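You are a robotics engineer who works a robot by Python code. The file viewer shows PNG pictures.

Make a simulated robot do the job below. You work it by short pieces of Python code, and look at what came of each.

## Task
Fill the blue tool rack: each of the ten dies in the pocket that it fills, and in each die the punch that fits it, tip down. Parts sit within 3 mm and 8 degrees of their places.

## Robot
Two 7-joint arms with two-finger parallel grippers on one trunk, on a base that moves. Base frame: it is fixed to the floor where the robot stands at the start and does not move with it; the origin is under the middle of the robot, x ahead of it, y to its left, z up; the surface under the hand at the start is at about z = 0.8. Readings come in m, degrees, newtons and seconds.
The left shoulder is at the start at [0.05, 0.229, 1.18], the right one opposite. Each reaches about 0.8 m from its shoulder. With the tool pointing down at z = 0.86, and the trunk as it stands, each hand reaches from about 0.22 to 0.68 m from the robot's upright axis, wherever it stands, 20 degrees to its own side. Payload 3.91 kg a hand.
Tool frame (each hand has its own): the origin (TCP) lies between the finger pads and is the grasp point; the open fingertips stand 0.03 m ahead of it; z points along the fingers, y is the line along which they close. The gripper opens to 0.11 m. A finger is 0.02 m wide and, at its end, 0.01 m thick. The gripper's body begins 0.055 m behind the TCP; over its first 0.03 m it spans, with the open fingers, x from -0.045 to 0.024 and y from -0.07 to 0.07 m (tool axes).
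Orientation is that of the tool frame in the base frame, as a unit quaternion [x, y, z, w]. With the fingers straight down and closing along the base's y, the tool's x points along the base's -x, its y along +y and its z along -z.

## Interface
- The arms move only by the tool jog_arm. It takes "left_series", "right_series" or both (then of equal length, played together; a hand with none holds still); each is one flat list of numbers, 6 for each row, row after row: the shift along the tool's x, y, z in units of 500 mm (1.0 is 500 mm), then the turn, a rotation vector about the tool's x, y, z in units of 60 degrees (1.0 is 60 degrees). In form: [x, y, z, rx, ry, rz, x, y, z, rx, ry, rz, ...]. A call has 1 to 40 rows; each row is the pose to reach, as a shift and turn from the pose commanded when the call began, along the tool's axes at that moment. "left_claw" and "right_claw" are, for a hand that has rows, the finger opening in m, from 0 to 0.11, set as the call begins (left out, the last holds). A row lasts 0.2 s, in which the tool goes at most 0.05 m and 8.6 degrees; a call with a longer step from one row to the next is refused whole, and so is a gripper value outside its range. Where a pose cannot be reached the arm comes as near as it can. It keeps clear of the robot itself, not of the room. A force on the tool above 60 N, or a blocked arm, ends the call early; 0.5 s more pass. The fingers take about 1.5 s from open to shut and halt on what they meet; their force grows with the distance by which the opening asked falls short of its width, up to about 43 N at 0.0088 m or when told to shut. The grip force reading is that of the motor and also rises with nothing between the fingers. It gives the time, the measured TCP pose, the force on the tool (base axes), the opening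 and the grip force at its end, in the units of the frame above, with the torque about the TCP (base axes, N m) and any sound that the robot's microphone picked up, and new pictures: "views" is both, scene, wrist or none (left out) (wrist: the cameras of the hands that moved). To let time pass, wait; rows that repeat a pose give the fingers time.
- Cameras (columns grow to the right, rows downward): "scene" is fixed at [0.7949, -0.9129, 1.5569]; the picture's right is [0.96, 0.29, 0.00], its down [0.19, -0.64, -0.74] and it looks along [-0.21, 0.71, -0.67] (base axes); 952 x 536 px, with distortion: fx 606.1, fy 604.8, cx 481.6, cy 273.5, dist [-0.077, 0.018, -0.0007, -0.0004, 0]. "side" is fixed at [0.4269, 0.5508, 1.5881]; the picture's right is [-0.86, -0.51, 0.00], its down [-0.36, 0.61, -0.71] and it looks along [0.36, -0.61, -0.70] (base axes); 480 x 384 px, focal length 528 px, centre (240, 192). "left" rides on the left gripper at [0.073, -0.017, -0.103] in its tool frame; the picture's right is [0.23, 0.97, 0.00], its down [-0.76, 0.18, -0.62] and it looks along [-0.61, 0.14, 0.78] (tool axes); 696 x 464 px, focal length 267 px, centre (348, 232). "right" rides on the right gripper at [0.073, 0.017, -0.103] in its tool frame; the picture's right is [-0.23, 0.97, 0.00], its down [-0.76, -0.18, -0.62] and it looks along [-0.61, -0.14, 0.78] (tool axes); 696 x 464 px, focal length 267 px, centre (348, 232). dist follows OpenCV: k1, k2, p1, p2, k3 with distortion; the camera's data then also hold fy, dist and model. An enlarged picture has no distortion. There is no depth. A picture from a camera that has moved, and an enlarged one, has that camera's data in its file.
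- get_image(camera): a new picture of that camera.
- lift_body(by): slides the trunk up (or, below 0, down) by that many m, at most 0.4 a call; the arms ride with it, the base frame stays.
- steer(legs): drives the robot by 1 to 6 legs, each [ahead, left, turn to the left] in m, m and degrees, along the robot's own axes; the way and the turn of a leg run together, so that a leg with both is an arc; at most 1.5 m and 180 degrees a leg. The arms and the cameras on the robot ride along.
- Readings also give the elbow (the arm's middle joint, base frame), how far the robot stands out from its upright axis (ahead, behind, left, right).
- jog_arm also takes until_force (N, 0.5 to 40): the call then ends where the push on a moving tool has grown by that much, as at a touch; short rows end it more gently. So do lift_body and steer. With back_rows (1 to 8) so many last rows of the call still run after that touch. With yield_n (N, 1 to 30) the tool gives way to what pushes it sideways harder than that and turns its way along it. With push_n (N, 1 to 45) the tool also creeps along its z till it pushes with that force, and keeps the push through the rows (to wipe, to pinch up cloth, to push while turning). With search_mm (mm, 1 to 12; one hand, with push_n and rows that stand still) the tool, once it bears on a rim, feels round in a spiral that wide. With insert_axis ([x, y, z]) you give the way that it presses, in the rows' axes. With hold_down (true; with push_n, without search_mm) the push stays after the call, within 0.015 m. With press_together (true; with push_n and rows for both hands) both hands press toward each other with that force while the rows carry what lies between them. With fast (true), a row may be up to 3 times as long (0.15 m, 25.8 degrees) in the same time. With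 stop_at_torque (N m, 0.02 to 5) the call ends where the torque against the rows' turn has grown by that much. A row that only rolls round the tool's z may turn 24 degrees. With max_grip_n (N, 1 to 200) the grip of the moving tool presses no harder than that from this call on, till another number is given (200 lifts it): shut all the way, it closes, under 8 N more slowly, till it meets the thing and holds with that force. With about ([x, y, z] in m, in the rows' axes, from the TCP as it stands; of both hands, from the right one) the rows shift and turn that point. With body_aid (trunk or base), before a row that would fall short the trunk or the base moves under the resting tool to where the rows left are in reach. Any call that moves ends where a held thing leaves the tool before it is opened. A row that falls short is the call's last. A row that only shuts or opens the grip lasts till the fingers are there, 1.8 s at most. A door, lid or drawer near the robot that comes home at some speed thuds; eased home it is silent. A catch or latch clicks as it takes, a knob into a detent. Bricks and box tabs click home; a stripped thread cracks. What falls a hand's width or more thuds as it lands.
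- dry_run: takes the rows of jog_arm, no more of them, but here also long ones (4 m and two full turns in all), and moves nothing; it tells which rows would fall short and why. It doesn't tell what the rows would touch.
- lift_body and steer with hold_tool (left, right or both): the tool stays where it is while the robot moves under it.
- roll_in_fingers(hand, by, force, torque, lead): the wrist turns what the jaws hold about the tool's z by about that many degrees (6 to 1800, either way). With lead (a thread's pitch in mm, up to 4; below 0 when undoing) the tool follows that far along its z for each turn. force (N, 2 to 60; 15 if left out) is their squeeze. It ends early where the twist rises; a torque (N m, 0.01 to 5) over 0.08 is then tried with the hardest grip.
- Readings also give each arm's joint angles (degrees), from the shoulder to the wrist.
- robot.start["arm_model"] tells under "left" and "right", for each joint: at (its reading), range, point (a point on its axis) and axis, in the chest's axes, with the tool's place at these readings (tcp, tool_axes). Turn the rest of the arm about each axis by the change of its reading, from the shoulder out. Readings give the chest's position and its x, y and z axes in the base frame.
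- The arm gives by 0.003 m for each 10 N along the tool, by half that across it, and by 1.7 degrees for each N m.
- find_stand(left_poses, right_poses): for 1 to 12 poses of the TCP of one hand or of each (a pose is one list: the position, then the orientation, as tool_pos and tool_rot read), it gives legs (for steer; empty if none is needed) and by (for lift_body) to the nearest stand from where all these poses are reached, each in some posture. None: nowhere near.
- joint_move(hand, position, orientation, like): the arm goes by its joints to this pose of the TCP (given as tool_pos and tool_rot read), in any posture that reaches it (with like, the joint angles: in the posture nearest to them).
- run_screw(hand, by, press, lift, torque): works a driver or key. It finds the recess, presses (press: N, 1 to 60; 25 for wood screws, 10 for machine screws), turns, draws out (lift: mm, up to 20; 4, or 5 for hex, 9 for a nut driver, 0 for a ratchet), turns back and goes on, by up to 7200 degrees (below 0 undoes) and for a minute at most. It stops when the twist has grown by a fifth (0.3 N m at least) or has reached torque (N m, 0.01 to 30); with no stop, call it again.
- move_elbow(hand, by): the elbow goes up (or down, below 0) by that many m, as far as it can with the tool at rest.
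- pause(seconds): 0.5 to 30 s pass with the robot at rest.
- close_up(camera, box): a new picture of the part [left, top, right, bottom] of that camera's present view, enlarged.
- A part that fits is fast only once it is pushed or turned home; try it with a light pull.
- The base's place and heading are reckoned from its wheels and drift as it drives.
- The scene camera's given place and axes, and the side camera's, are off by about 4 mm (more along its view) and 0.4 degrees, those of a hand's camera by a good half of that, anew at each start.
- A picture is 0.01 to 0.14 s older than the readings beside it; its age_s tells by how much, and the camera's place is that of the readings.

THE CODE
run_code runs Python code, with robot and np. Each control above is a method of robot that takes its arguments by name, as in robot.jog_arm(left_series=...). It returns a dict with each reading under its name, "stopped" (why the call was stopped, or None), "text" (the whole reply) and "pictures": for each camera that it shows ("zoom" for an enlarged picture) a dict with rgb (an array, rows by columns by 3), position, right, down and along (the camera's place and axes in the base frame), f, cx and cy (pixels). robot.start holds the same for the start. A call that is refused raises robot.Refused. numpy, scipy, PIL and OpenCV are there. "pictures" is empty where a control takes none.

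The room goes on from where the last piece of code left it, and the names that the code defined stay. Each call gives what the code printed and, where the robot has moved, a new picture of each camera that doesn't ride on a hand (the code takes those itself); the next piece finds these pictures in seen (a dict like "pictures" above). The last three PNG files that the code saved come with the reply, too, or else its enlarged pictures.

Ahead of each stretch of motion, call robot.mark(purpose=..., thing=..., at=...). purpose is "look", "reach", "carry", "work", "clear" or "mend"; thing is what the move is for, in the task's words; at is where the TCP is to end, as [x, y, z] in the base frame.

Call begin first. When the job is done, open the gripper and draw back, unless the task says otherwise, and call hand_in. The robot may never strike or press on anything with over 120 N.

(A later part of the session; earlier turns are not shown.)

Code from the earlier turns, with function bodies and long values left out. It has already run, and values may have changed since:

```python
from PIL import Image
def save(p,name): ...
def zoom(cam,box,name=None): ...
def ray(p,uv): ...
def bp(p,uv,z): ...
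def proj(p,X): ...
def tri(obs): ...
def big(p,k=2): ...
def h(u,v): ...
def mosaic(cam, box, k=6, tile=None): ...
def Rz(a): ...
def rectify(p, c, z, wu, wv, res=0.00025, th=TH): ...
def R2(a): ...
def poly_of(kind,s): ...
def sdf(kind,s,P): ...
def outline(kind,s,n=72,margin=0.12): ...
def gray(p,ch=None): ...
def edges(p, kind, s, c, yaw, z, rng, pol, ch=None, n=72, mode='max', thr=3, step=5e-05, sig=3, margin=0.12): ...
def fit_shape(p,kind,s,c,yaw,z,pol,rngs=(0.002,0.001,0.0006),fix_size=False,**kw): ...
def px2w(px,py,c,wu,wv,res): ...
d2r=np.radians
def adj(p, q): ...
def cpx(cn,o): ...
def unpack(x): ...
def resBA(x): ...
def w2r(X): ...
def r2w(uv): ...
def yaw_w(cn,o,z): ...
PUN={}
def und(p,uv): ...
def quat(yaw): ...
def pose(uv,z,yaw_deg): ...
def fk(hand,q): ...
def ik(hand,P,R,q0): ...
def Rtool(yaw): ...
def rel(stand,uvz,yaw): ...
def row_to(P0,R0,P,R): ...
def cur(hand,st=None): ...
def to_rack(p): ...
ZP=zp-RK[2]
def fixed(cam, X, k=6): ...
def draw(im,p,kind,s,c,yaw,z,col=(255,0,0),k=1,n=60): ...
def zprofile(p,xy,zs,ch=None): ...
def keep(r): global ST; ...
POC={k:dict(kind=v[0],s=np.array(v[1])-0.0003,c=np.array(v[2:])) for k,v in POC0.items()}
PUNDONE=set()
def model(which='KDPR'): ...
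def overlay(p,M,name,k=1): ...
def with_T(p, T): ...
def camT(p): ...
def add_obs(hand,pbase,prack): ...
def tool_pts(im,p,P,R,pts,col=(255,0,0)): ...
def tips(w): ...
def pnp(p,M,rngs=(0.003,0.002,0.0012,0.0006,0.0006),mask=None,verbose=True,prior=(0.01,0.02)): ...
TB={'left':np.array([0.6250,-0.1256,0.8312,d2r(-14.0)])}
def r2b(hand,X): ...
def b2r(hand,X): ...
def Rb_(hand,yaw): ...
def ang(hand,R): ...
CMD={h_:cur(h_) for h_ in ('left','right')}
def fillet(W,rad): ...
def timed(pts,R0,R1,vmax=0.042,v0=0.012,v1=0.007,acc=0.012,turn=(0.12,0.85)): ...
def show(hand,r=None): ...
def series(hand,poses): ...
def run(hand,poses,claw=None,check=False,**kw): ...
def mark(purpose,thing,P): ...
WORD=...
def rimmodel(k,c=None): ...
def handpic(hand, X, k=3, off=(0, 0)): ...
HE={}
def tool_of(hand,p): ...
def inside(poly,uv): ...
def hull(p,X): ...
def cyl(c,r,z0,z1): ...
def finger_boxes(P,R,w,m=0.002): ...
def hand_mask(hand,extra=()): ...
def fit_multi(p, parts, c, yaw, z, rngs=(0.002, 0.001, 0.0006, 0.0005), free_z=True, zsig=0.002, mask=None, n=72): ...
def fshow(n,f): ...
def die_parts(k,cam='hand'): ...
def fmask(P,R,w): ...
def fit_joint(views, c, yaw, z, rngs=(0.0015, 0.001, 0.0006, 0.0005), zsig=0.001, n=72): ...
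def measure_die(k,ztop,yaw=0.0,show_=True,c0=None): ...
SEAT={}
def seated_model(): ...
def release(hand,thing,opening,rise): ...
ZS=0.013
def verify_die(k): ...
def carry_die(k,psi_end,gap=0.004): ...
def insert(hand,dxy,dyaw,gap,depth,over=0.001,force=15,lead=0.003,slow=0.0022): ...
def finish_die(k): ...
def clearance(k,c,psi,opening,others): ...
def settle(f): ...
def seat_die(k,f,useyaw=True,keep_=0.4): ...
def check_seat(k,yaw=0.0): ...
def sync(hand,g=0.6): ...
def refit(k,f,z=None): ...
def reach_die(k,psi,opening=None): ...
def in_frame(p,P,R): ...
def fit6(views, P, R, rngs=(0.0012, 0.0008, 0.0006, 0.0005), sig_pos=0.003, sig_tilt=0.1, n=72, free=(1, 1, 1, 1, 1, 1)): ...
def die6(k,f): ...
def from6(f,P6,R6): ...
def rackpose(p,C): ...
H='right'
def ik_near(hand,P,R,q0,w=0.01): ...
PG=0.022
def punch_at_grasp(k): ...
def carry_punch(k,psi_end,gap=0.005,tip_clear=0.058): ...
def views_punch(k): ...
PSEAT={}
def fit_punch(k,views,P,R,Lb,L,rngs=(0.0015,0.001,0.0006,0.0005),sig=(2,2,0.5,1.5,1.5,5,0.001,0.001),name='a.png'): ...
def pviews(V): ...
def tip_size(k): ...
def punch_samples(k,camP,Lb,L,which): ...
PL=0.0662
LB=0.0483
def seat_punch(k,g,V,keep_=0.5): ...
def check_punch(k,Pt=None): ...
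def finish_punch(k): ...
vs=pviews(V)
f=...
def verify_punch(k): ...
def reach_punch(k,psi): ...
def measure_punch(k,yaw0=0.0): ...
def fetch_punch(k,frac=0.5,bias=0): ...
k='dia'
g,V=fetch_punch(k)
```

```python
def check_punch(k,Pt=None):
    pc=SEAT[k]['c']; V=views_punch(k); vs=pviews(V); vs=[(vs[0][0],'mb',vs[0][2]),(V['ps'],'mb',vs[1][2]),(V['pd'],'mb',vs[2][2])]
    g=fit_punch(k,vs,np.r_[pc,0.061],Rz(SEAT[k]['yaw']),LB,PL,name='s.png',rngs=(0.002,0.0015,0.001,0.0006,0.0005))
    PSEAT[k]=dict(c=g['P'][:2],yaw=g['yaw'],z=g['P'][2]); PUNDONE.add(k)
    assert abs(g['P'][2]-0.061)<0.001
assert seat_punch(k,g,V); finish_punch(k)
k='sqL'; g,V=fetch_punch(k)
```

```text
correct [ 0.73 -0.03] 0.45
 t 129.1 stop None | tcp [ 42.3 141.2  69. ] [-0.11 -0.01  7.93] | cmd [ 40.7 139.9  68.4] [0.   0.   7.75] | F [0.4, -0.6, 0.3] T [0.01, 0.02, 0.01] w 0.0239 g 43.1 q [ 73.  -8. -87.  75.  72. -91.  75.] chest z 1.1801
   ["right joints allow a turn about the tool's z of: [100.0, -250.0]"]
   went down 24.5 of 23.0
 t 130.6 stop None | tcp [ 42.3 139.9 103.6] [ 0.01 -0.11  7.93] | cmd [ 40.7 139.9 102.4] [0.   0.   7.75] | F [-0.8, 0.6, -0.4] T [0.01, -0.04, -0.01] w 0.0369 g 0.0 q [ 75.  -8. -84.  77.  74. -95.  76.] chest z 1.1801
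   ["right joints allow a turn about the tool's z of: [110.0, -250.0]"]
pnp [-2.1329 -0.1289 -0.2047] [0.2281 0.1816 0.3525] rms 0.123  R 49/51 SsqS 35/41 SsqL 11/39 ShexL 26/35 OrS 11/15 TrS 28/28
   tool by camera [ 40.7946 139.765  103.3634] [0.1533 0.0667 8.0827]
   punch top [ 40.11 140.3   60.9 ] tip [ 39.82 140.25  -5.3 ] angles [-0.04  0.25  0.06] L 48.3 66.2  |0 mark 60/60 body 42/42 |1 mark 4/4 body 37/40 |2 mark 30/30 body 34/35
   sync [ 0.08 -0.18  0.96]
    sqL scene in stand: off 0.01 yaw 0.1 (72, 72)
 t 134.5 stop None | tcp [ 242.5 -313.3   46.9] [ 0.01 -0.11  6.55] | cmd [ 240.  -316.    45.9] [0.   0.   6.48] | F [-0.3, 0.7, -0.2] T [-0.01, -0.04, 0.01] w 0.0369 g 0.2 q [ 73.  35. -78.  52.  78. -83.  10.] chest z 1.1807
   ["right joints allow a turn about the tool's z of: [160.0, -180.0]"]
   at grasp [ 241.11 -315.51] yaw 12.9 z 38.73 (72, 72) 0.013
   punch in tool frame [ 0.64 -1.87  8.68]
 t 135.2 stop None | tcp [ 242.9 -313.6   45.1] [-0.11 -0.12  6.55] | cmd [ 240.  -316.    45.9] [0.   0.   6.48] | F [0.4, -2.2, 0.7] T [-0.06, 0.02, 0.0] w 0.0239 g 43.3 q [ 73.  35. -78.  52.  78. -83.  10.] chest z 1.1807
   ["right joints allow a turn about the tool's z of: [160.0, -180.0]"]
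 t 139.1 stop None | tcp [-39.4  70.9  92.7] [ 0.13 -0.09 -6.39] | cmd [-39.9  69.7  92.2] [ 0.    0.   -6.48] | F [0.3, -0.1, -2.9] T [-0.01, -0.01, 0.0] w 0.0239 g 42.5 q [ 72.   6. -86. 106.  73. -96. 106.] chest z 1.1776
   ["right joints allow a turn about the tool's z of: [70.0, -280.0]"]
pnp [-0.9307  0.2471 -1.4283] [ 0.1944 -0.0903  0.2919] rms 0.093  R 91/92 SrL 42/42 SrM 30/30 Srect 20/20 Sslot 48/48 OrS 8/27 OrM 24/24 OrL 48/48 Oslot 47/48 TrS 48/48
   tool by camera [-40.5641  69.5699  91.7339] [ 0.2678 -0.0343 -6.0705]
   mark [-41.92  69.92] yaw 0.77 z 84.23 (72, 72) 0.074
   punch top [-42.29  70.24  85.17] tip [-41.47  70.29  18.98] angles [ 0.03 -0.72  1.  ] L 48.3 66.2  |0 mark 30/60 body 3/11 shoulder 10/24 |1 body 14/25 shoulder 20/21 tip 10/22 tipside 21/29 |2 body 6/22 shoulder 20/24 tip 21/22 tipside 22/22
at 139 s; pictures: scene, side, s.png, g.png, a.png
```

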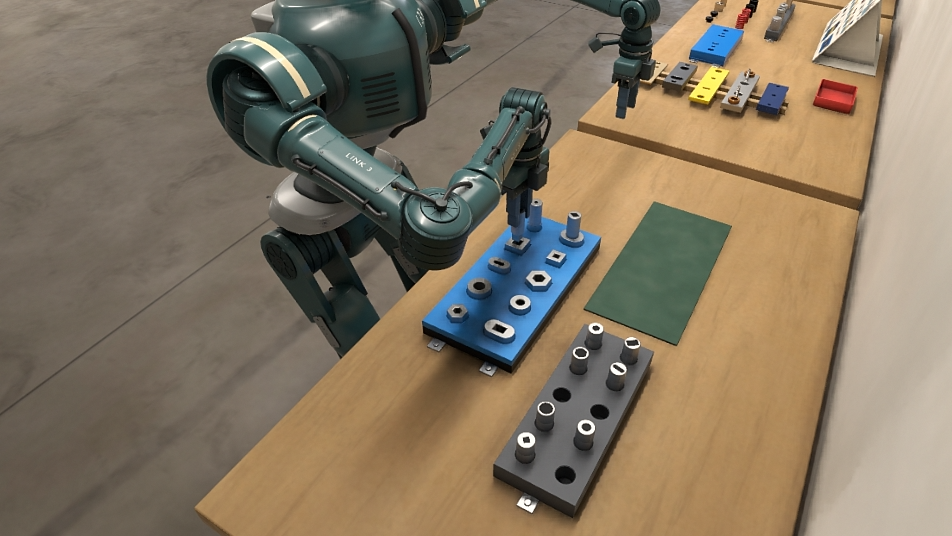

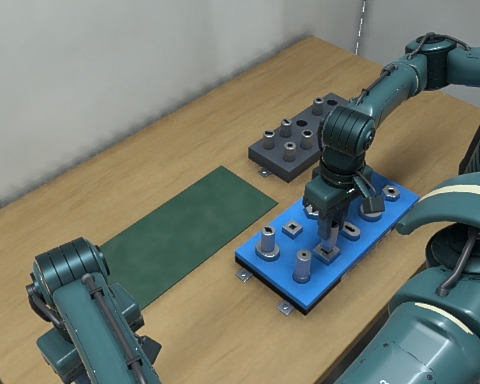

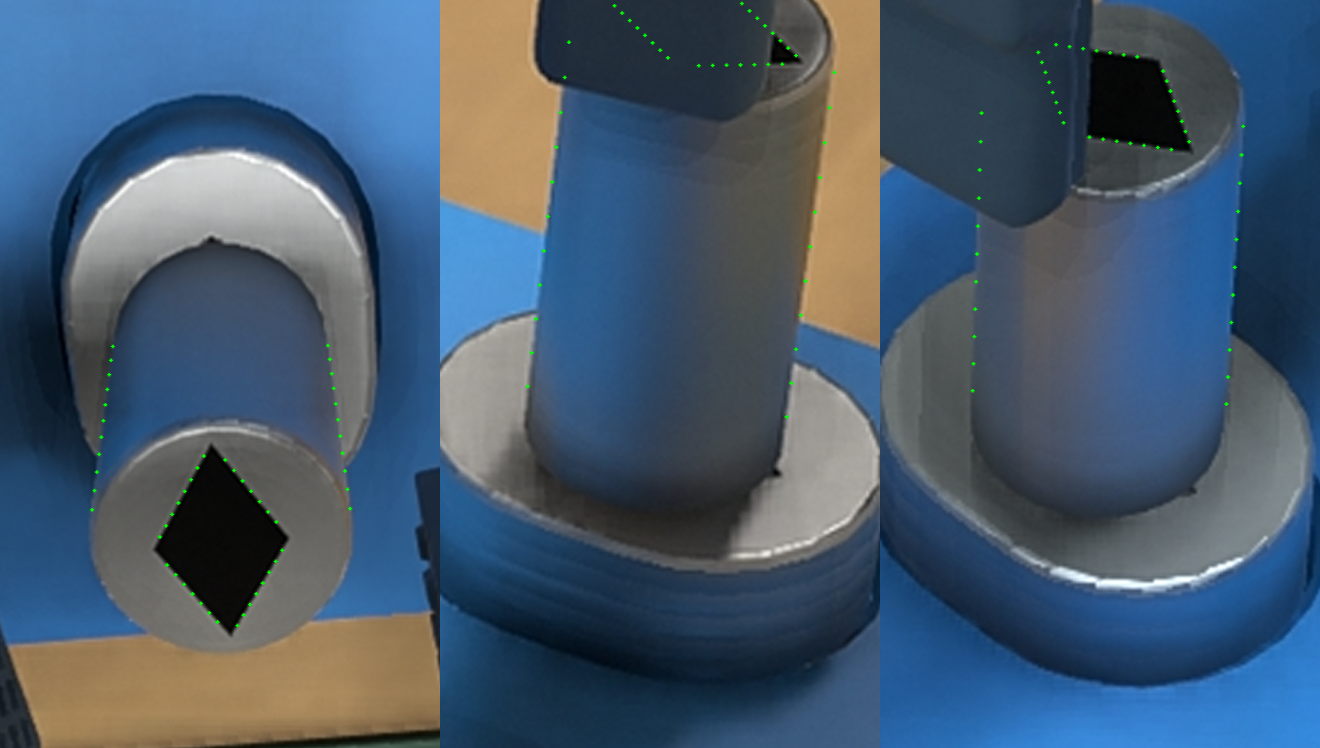

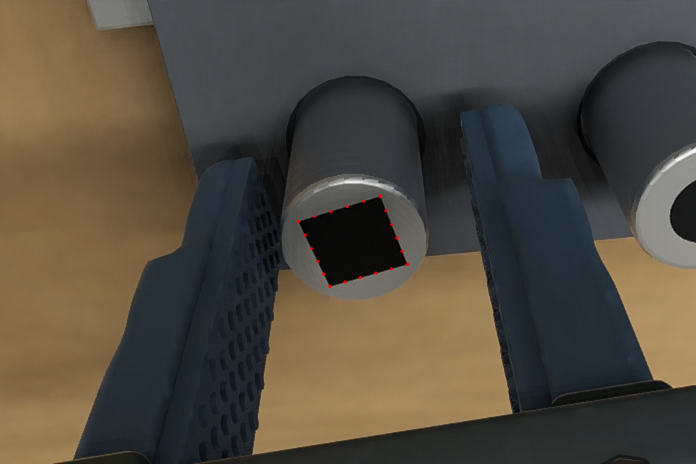

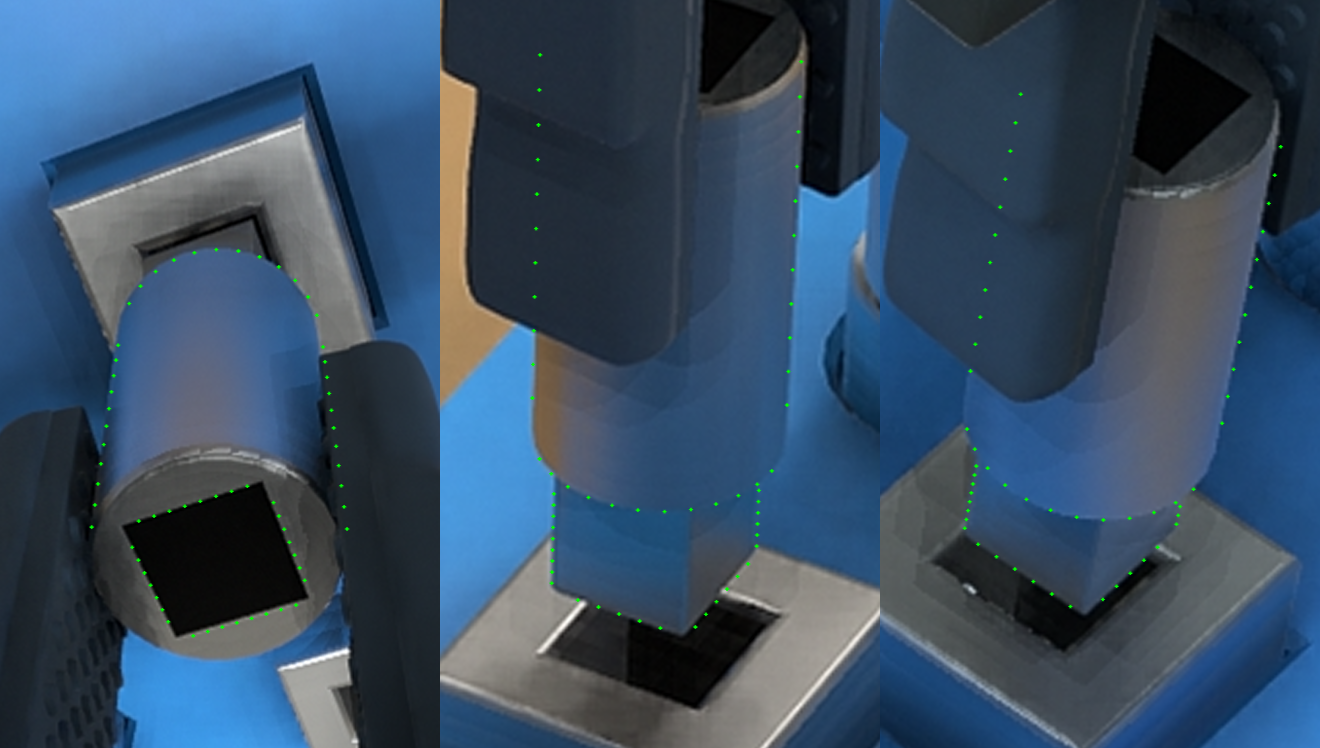

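```python
vs=pviews(V); print(V['pR']['age_s'] if 'age_s' in V['pR'] else '',V['ps']['age_s'],V['pd']['age_s'])
for idx in ((0,1),(0,2),(1,2),(0,1,2)):
    vv=[(vs[i][0],'mbs' if i==0 else 'mbst',vs[i][2] if i or idx[0]==0 else vs[i][2]) for i in idx]
    if idx[0]!=0: vv=[(vs[1][0],'bst',vs[1][2]),(vs[2][0],'mbst',vs[2][2])]
    g2=fit_punch(k,vv,g['P']+[0.0003,-0.0003,-0.0005],Rz(g['yaw']),LB,PL,rngs=(0.0015,0.001,0.0006,0.0005),sig=(2,2,1.5,1.5,1.5,5,0.001,0.001),name='b.png')
```

```text
0.1 0.081
   punch top [-42.05  70.01  84.57] tip [-42.08  71.25  18.38] angles [1.08 0.   1.51] L 48.3 66.2  |0 mark 60/60 body 0/11 shoulder 5/15 |1 mark 13/18 body 15/25 shoulder 10/21 tip 21/21 tipside 23/29
   punch top [-41.63  69.82  83.95] tip [-40.96  69.36  17.75] angles [-0.41 -0.58  0.79] L 48.3 66.2  |0 mark 56/60 body 9/10 shoulder 4/23 |1 mark 10/25 body 21/22 shoulder 23/24 tip 22/22 tipside 22/23
   punch top [-41.87  70.64  85.2 ] tip [-41.56  70.26  19.  ] angles [-0.34 -0.26  1.06] L 48.3 66.2  |0 body 24/25 shoulder 19/20 tip 10/21 tipside 24/30 |1 mark 25/25 body 21/22 shoulder 22/24 tip 22/22 tipside 22/23
   punch top [-41.75  70.24  85.15] tip [-41.62  70.36  18.95] angles [ 0.11 -0.11  0.95] L 48.3 66.2  |0 mark 15/31 body 0/11 shoulder 6/24 |1 mark 20/20 body 24/24 shoulder 19/20 tip 16/21 tipside 20/29 |2 mark 15/25 body 22/22 shoulder 22/24 tip 20/22 tipside 22/23
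at 139 s; pictures: b.png
```

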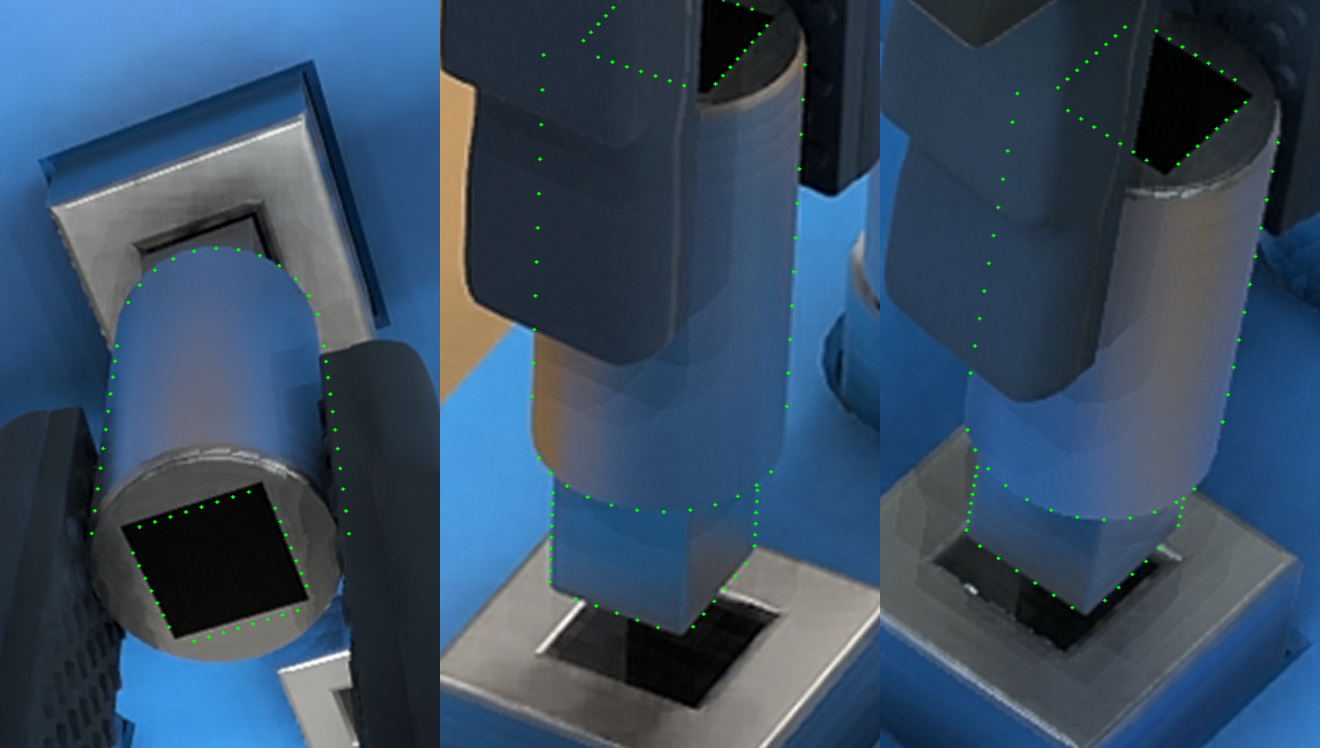

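```python
g=dict(g2); g['tip']=np.array([-.0416,.0700,.0184]); g['yaw']=d2r(0.9)
assert seat_punch(k,g,V); finish_punch(k)
k='sqS'; g,V=fetch_punch(k)
```

```text
correct [ 1.35 -0.26] -0.94
 t 140.8 stop None | tcp [-37.1  70.7  69.7] [ 0.11  0.02 -7.32] | cmd [-38.5  69.5  68.1] [ 0.    0.   -7.41] | F [-0.3, -0.3, 2.4] T [-0.06, 0.08, -0.01] w 0.0239 g 43.1 q [ 70.   6. -88. 105.  71. -94. 106.] chest z 1.1777
   ["right joints allow a turn about the tool's z of: [80.0, -280.0]"]
   went down 23.0 of 23.3
 t 142.3 stop None | tcp [-36.8  70.1 101.9] [ 0.11  0.02 -7.32] | cmd [-38.5  69.5 102.1] [ 0.    0.   -7.41] | F [-0.4, -0.2, -0.2] T [-0.01, -0.02, 0.02] w 0.0371 g 0.1 q [ 73.   5. -86. 106.  75. -97. 107.] chest z 1.181
   ["right joints allow a turn about the tool's z of: [70.0, -280.0]"]
pnp [-1.0244 -0.0906 -0.9294] [ 0.1947 -0.0598  0.2476] rms 0.095  R 100/100 SrL 42/42 SsqS 5/16 SrM 5/5 Srect 31/33 Sslot 48/48 ShexS 17/17 OrS 11/26 OrM 17/17 OrL 48/48 Oslot 39/39 TrS 48/48 Tdia 26/26
   tool by camera [-38.7462  70.0296 101.9588] [ 0.2657  0.0242 -7.1025]
   punch top [-39.47  70.09  60.95] tip [-39.67  70.19  -5.25] angles [ 0.09  0.18 -0.34] L 48.3 66.2  |0 mark 60/60 body 43/44 |1 mark 30/30 body 33/39 |2 mark 36/36 body 29/34
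   sync [-0.07  0.58 -0.14]
    sqS scene in stand: off 0.07 yaw -0.2 (72, 72)
 t 146.0 stop None | tcp [ 180.9 -315.    46.7] [-0.22  0.12 18.93] | cmd [ 180.  -316.    45.9] [ 0.  0. 19.] | F [0.2, 0.6, 0.2] T [-0.01, 0.0, -0.05] w 0.0371 g 0.1 q [ 72.  48. -82.  76.  80. -82.   9.] chest z 1.1785
   ["right joints allow a turn about the tool's z of: [160.0, -180.0]"]
   at grasp [ 181.89 -316.13] yaw 37.86 z 38.36 (72, 72) 0.012
   punch in tool frame [-1.05 -1.47  9.  ]
 t 146.5 stop None | tcp [ 180.7 -315.6   46.5] [-0.23  0.01 18.93] | cmd [ 180.  -316.    45.9] [ 0.  0. 19.] | F [-0.2, -0.5, 1.1] T [-0.02, 0.02, 0.02] w 0.0239 g 42.8 q [ 72.  48. -82.  76.  79. -82.   9.] chest z 1.1785
   ["right joints allow a turn about the tool's z of: [160.0, -180.0]"]
 t 150.1 stop None | tcp [41.6 71.3 92.2] [  0.07  -0.22 -18.99] | cmd [40.2 70.1 92.2] [  0.   0. -19.] | F [0.1, 0.2, -2.1] T [0.02, 0.01, 0.0] w 0.0239 g 43.0 q [ 75.   5. -86.  91.  75. -93. 104.] chest z 1.1788
   ["right joints allow a turn about the tool's z of: [80.0, -270.0]"]
pnp [-0.4194  0.7122 -1.2804] [ 0.0738 -0.0557  0.2022] rms 0.1  R 39/45 SrL 16/16 SrM 39/39 Srect 26/35 Sslot 48/48 ShexL 13/32 OrM 47/48 OrL 20/20 Oslot 48/48 Tdia 48/48 TsqL 48/48
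   tool by camera [40.1352 70.4074 92.5186] [  0.2331  -0.2115 -18.7004]
   mark [40.77 70.43] yaw 0.01 z 85.02 (72, 72) 0.057
   punch top [40.78 70.4  85.  ] tip [41.31 69.51 18.81] angles [-0.77 -0.45  0.45] L 48.3 66.2  |0 mark 60/60 body 11/11 shoulder 11/24 |1 body 23/24 shoulder 24/24 tip 11/24 tipside 22/22 |2 body 20/20 shoulder 24/25 tip 22/24 tipside 14/15
at 150 s; pictures: scene, side, s.png, g.png, a.png
```

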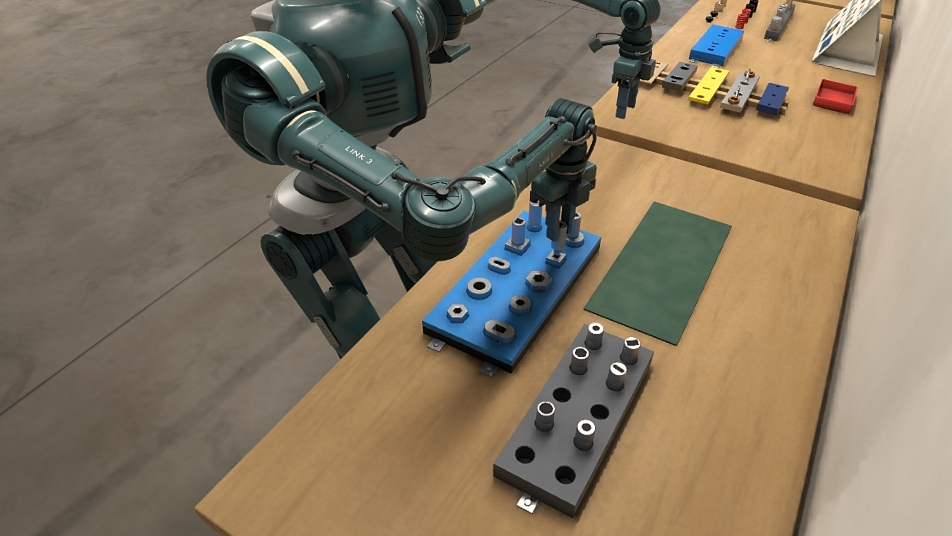

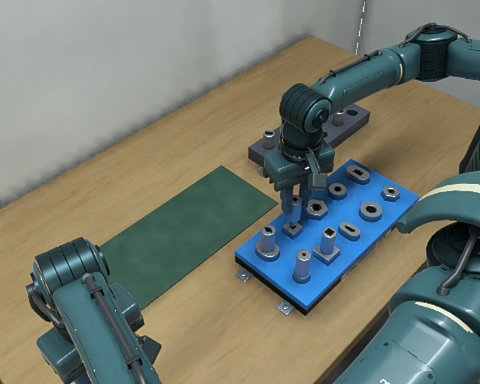

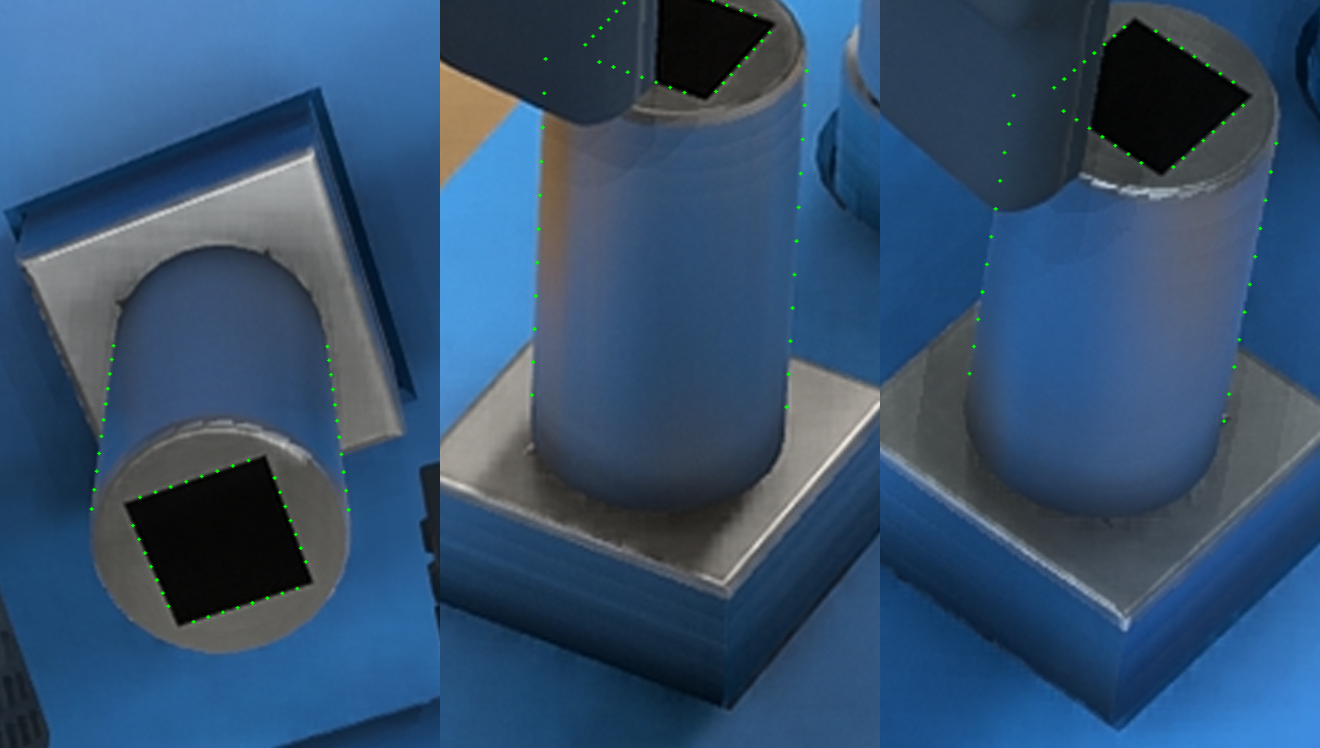

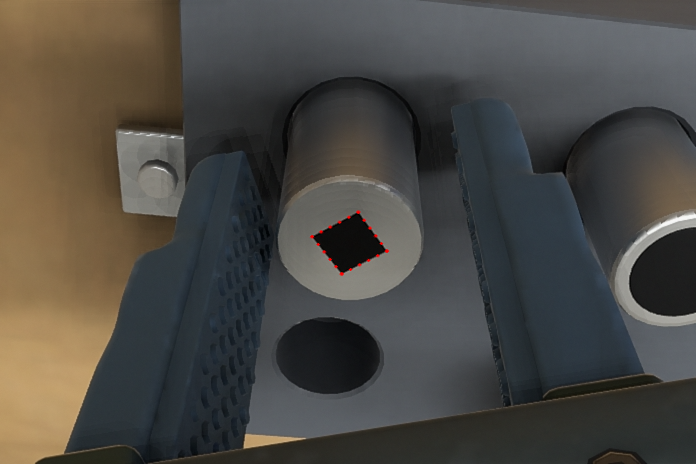

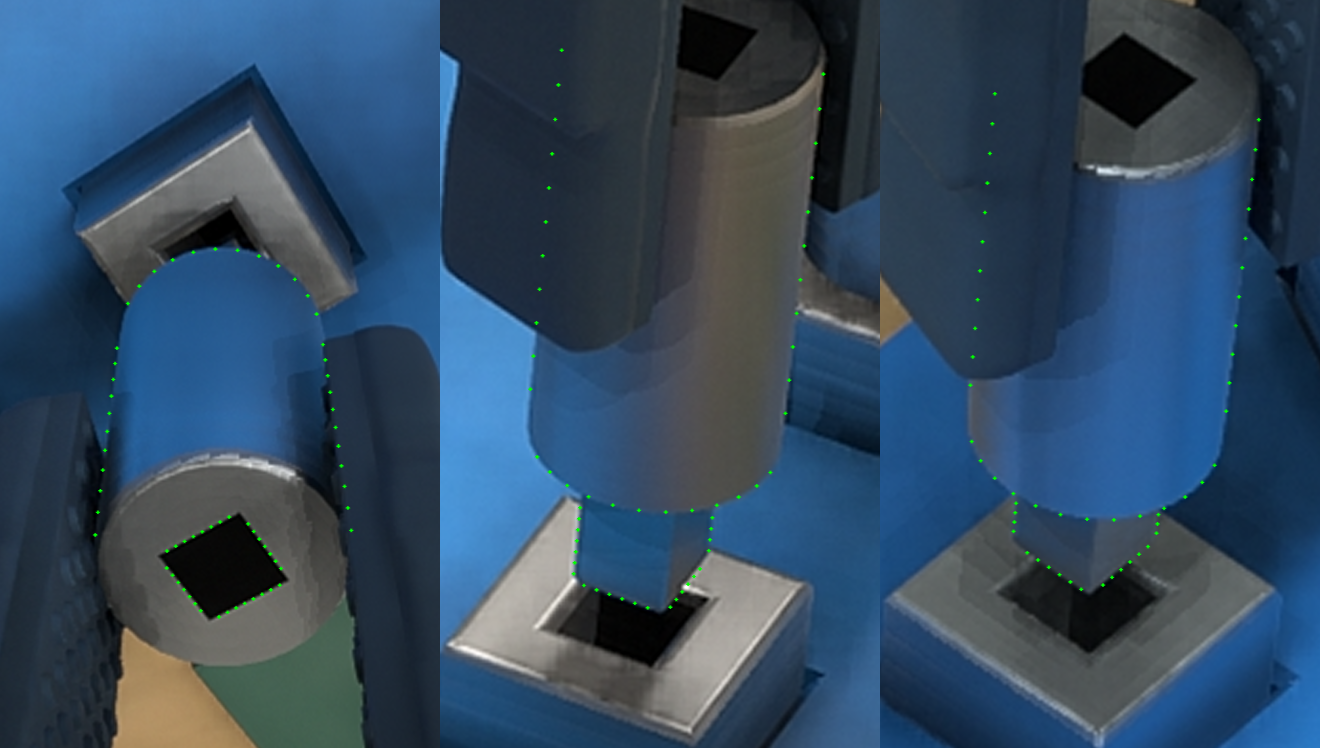

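```python
g['tip'][:2]+=[-0.00015,0.0002]; g['yaw']=d2r(0.25)
assert seat_punch(k,g,V); finish_punch(k)
k='slot'; g,V=fetch_punch(k)
```

```text
correct [-1.01  0.46] 0.0
 t 151.9 stop None | tcp [40.5 72.3 69.9] [  0.07  -0.22 -18.99] | cmd [39.2 70.6 67.7] [  0.   0. -19.] | F [0.3, -1.6, 2.3] T [0.03, 0.03, 0.01] w 0.0239 g 43.3 q [ 73.   5. -87.  90.  73. -91. 104.] chest z 1.1789
   ["right joints allow a turn about the tool's z of: [70.0, -270.0]"]
   went down 22.3 of 23.7
 t 153.7 stop None | tcp [ 41.   73.5 102. ] [  0.07  -0.22 -18.99] | cmd [ 39.2  70.6 101.7] [  0.   0. -19.] | F [0.3, 0.0, 0.0] T [0.03, 0.0, 0.02] w 0.0369 g 0.0 q [ 76.   5. -84.  92.  75. -95. 105.] chest z 1.1788
   ["right joints allow a turn about the tool's z of: [70.0, -270.0]"]
pnp [-0.745  -0.1214 -1.7635] [ 0.16   -0.0392  0.284 ] rms 0.104  R 42/45 SrL 24/24 SrM 40/40 Srect 38/40 Sslot 48/48 ShexL 5/21 OrM 48/48 OrL 24/24 Oslot 48/48 Tdia 48/48 TsqL 48/48
   tool by camera [ 38.3635  72.0737 101.6008] [  0.2674  -0.2705 -18.7216]
   punch top [39.92 70.74 61.  ] tip [39.62 71.04 -5.2 ] angles [0.26 0.26 0.04] L 48.3 66.2  |0 mark 60/60 body 40/41 |1 mark 47/47 body 34/39 |2 mark 60/60 body 30/37
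   sync [-0.45  1.68 -0.09]
    slot scene in stand: off 0.07 yaw 0.1 (72, 72)
 t 156.5 stop None | tcp [ 240.9 -141.9   46.3] [-0.13  0.09 -7.32] | cmd [ 240.  -141.9   45.9] [ 0.    0.   -7.07] | F [0.0, 0.6, -1.0] T [-0.01, 0.02, 0.01] w 0.0369 g 0.1 q [ 75.  18. -82.  53.  77. -84.  42.] chest z 1.1817
   ["right joints allow a turn about the tool's z of: [130.0, -210.0]"]
   at grasp [ 240.71 -142.04] yaw -14.27 z 38.91 (72, 72) 0.029
   punch in tool frame [-0.17  0.48  8.02]
 t 157.3 stop None | tcp [ 241.4 -141.7   46.8] [-0.13  0.09 -7.32] | cmd [ 240.  -141.9   45.9] [ 0.    0.   -7.07] | F [-0.4, -0.9, -0.3] T [0.01, 0.03, 0.0] w 0.0238 g 42.7 q [ 75.  18. -82.  53.  77. -84.  42.] chest z 1.1817
   ["right joints allow a turn about the tool's z of: [130.0, -210.0]"]
 t 160.6 stop None | tcp [-38.2  -0.1  91.6] [ 0.13 -0.22  7.  ] | cmd [-40.   -0.4  92.2] [0.   0.   7.07] | F [0.4, -0.2, -1.9] T [0.01, 0.03, 0.04] w 0.0238 g 43.0 q [ 73.  19. -87. 118.  74. -95.  90.] chest z 1.1822
   ["right joints allow a turn about the tool's z of: [90.0, -260.0]"]
pnp [-1.2385 -0.7513 -1.898 ] [ 0.1545 -0.0339  0.2619] rms 0.097  R 116/117 SrL 45/45 Srect 31/46 ShexS 29/46 ShexL 3/15 OrS 13/29 OrM 6/6 OrL 48/48 Oslot 16/16 TrS 48/48 TsqL 48/48
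   tool by camera [-39.2817  -1.2007  92.2457] [ 0.2478 -0.1718  7.2671]
   mark [-40.02  -1.05] yaw 0.28 z 84.75 (72, 72) 0.092
   punch top [-39.38  -1.1   83.89] tip [-39.05  -0.84  17.69] angles [ 0.22 -0.28  0.55] L 48.3 66.2  |0 mark 60/60 body 11/11 shoulder 22/23 |1 body 24/26 shoulder 20/20 tip 18/21 tipside 19/25 |2 body 22/23 shoulder 22/22 tip 21/22 tipside 22/22
at 161 s; pictures: scene, side, s.png, g.png, a.png
```

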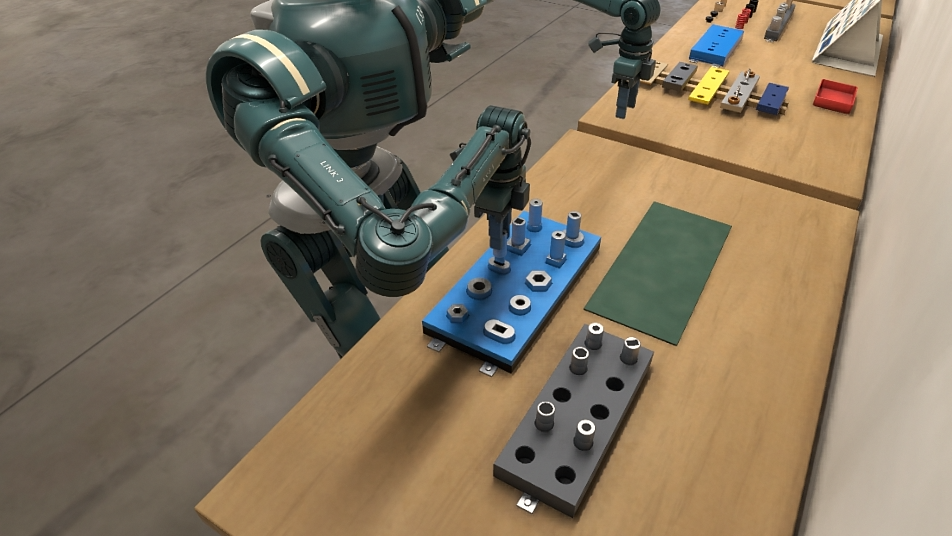

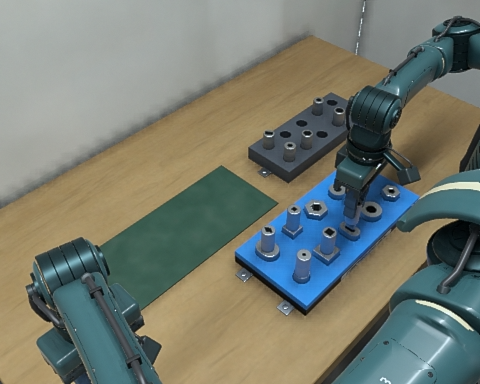

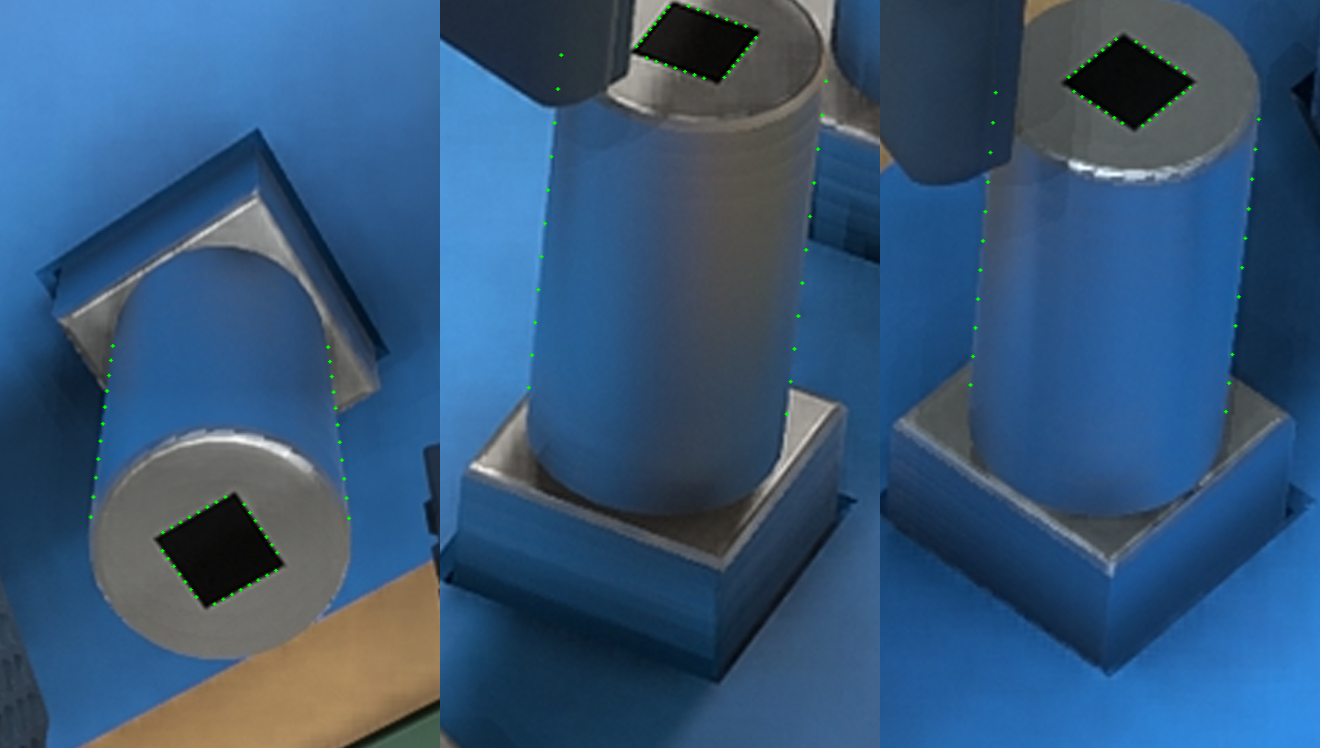

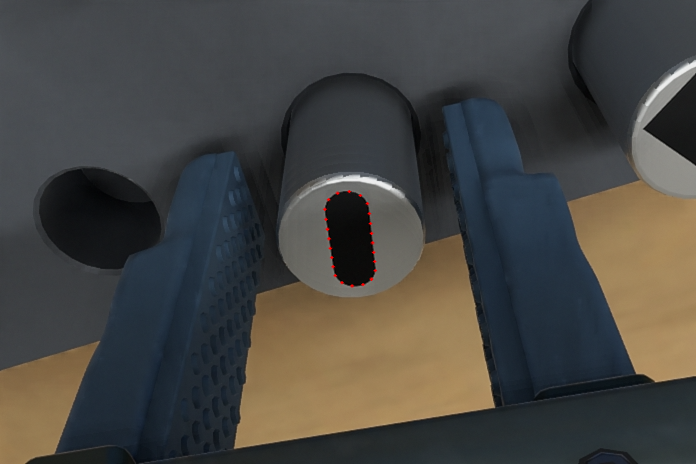

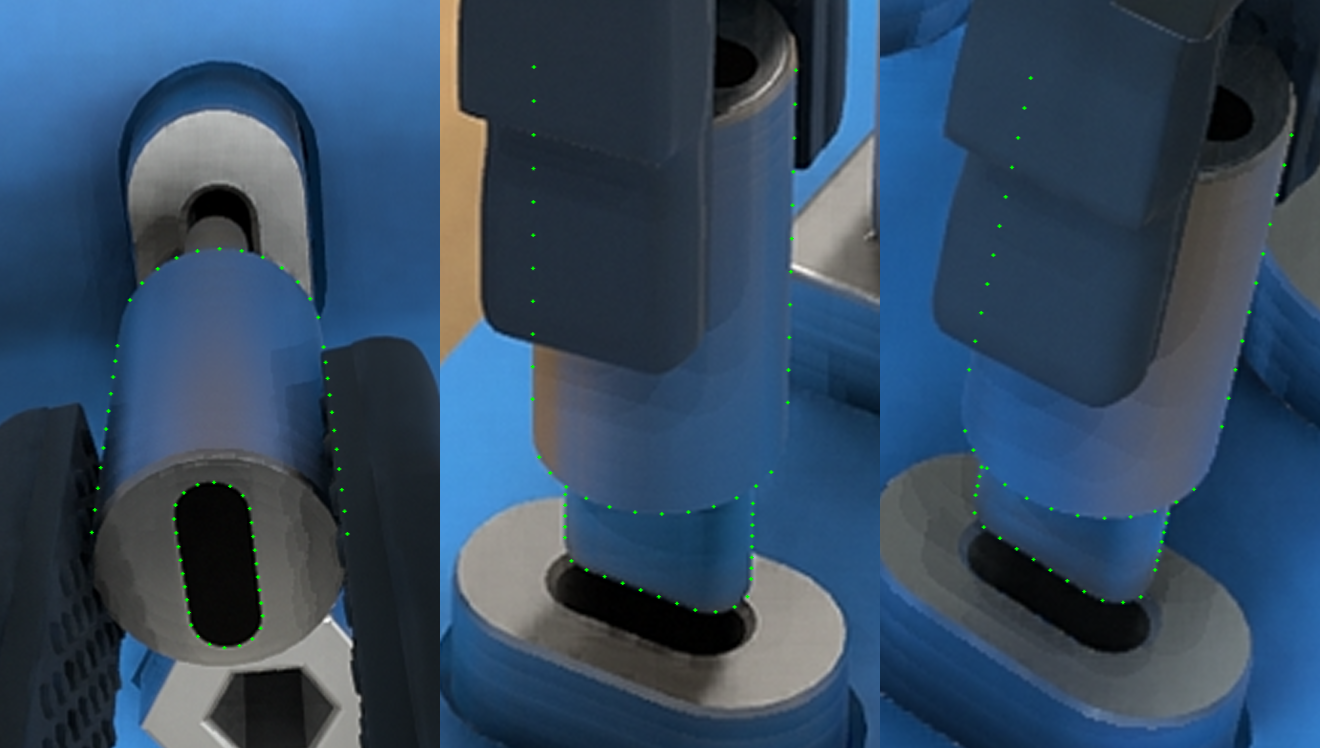

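```python
assert seat_punch(k,g,V); finish_punch(k)
k='hexL'; g,V=fetch_punch(k)
```

```text
correct [-0.56  0.18] -0.49
 t 162.2 stop None | tcp [-39.3   1.2  70.3] [ 0.24 -0.1   6.55] | cmd [-40.5  -0.2  68.8] [0.   0.   6.58] | F [-0.8, 0.3, 0.4] T [0.02, 0.04, 0.02] w 0.0238 g 43.2 q [ 72.  19. -90. 117.  72. -92.  91.] chest z 1.1798
   ["right joints allow a turn about the tool's z of: [90.0, -260.0]"]
   went down 21.3 of 22.6
 t 163.7 stop None | tcp [-39.6  -1.5 103.5] [ 0.24 -0.1   6.55] | cmd [-40.5  -0.2 102.8] [0.   0.   6.58] | F [-0.6, 0.6, -0.4] T [0.01, 0.0, -0.01] w 0.0368 g 0.1 q [ 75.  19. -86. 118.  76. -95.  92.] chest z 1.1797
   ["right joints allow a turn about the tool's z of: [80.0, -260.0]"]
pnp [-0.2084 -0.4068 -2.0306] [0.2042 0.0405 0.2047] rms 0.105  R 134/134 SrL 47/47 Srect 31/45 ShexS 31/46 OrS 12/28 OrL 48/48 Oslot 10/16 TrS 48/48 TsqL 48/48
   tool by camera [-40.7157  -1.4054 103.3518] [ 0.2253 -0.1185  6.7735]
   punch top [-40.23  -0.07  60.89] tip [-40.27  -0.07  -5.31] angles [ 0.    0.03 -0.28] L 48.3 66.2  |0 mark 60/60 body 43/43 |1 mark 22/22 body 32/38 |2 mark 15/15 body 36/37
   sync [-0.46 -1.11  0.55]
    hexL scene in stand: off 0.06 yaw 0.1 (70, 70)
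 t 166.3 stop None | tcp [ 181.8 -141.3   45.6] [-0.35  0.09  5.51] | cmd [ 180.  -142.    45.9] [0.   0.   5.49] | F [0.0, -0.1, 0.7] T [0.05, 0.04, 0.02] w 0.0368 g 0.0 q [ 74.  28. -86.  76.  77. -84.  42.] chest z 1.1774
   ["right joints allow a turn about the tool's z of: [130.0, -210.0]"]
   at grasp [ 182.31 -143.13] yaw 10.84 z 39.64 (70, 70) 0.016
   punch in tool frame [0.72 0.7  7.  ]
 t 166.8 stop None | tcp [ 181.8 -141.2   45.7] [-0.24  0.1   5.51] | cmd [ 180.  -142.    45.9] [0.   0.   5.49] | F [-0.2, -0.6, -0.3] T [0.04, -0.01, 0.01] w 0.0237 g 43.3 q [ 74.  28. -86.  76.  77. -84.  42.] chest z 1.1774
   ["right joints allow a turn about the tool's z of: [130.0, -210.0]"]
 t 169.4 stop None | tcp [41.4  1.6 91.7] [ 0.13 -0.09 -5.45] | cmd [39.6 -0.3 92.2] [ 0.    0.   -5.49] | F [0.0, -0.6, -2.1] T [-0.03, 0.01, -0.03] w 0.0238 g 43.2 q [ 75.  18. -86. 102.  76. -92.  88.] chest z 1.1806
   ["right joints allow a turn about the tool's z of: [90.0, -260.0]"]
pnp [-1.068   0.4471 -1.2435] [ 0.1318 -0.0577  0.3076] rms 0.11  R 47/47 SrL 48/48 SrM 36/38 Srect 39/40 OrM 47/48 OrL 48/48 Oslot 8/17 Tdia 33/33 TsqS 48/48 Tslot 33/33
   tool by camera [40.3011  0.5957 91.2343] [ 0.2423 -0.0405 -5.1334]
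   mark [39.87  0.63] yaw 0.16 z 83.73 (70, 70) 0.039
   punch top [39.27  0.83 84.63] tip [39.25  1.06 18.43] angles [0.2  0.02 0.32] L 48.3 66.2  |0 mark 58/58 body 10/11 shoulder 13/24 |1 body 18/22 shoulder 21/24 tip 17/22 tipside 25/28 |2 body 23/23 shoulder 14/20 tip 23/24 tipside 27/27
at 169 s; pictures: scene, side, s.png, g.png, a.png
```

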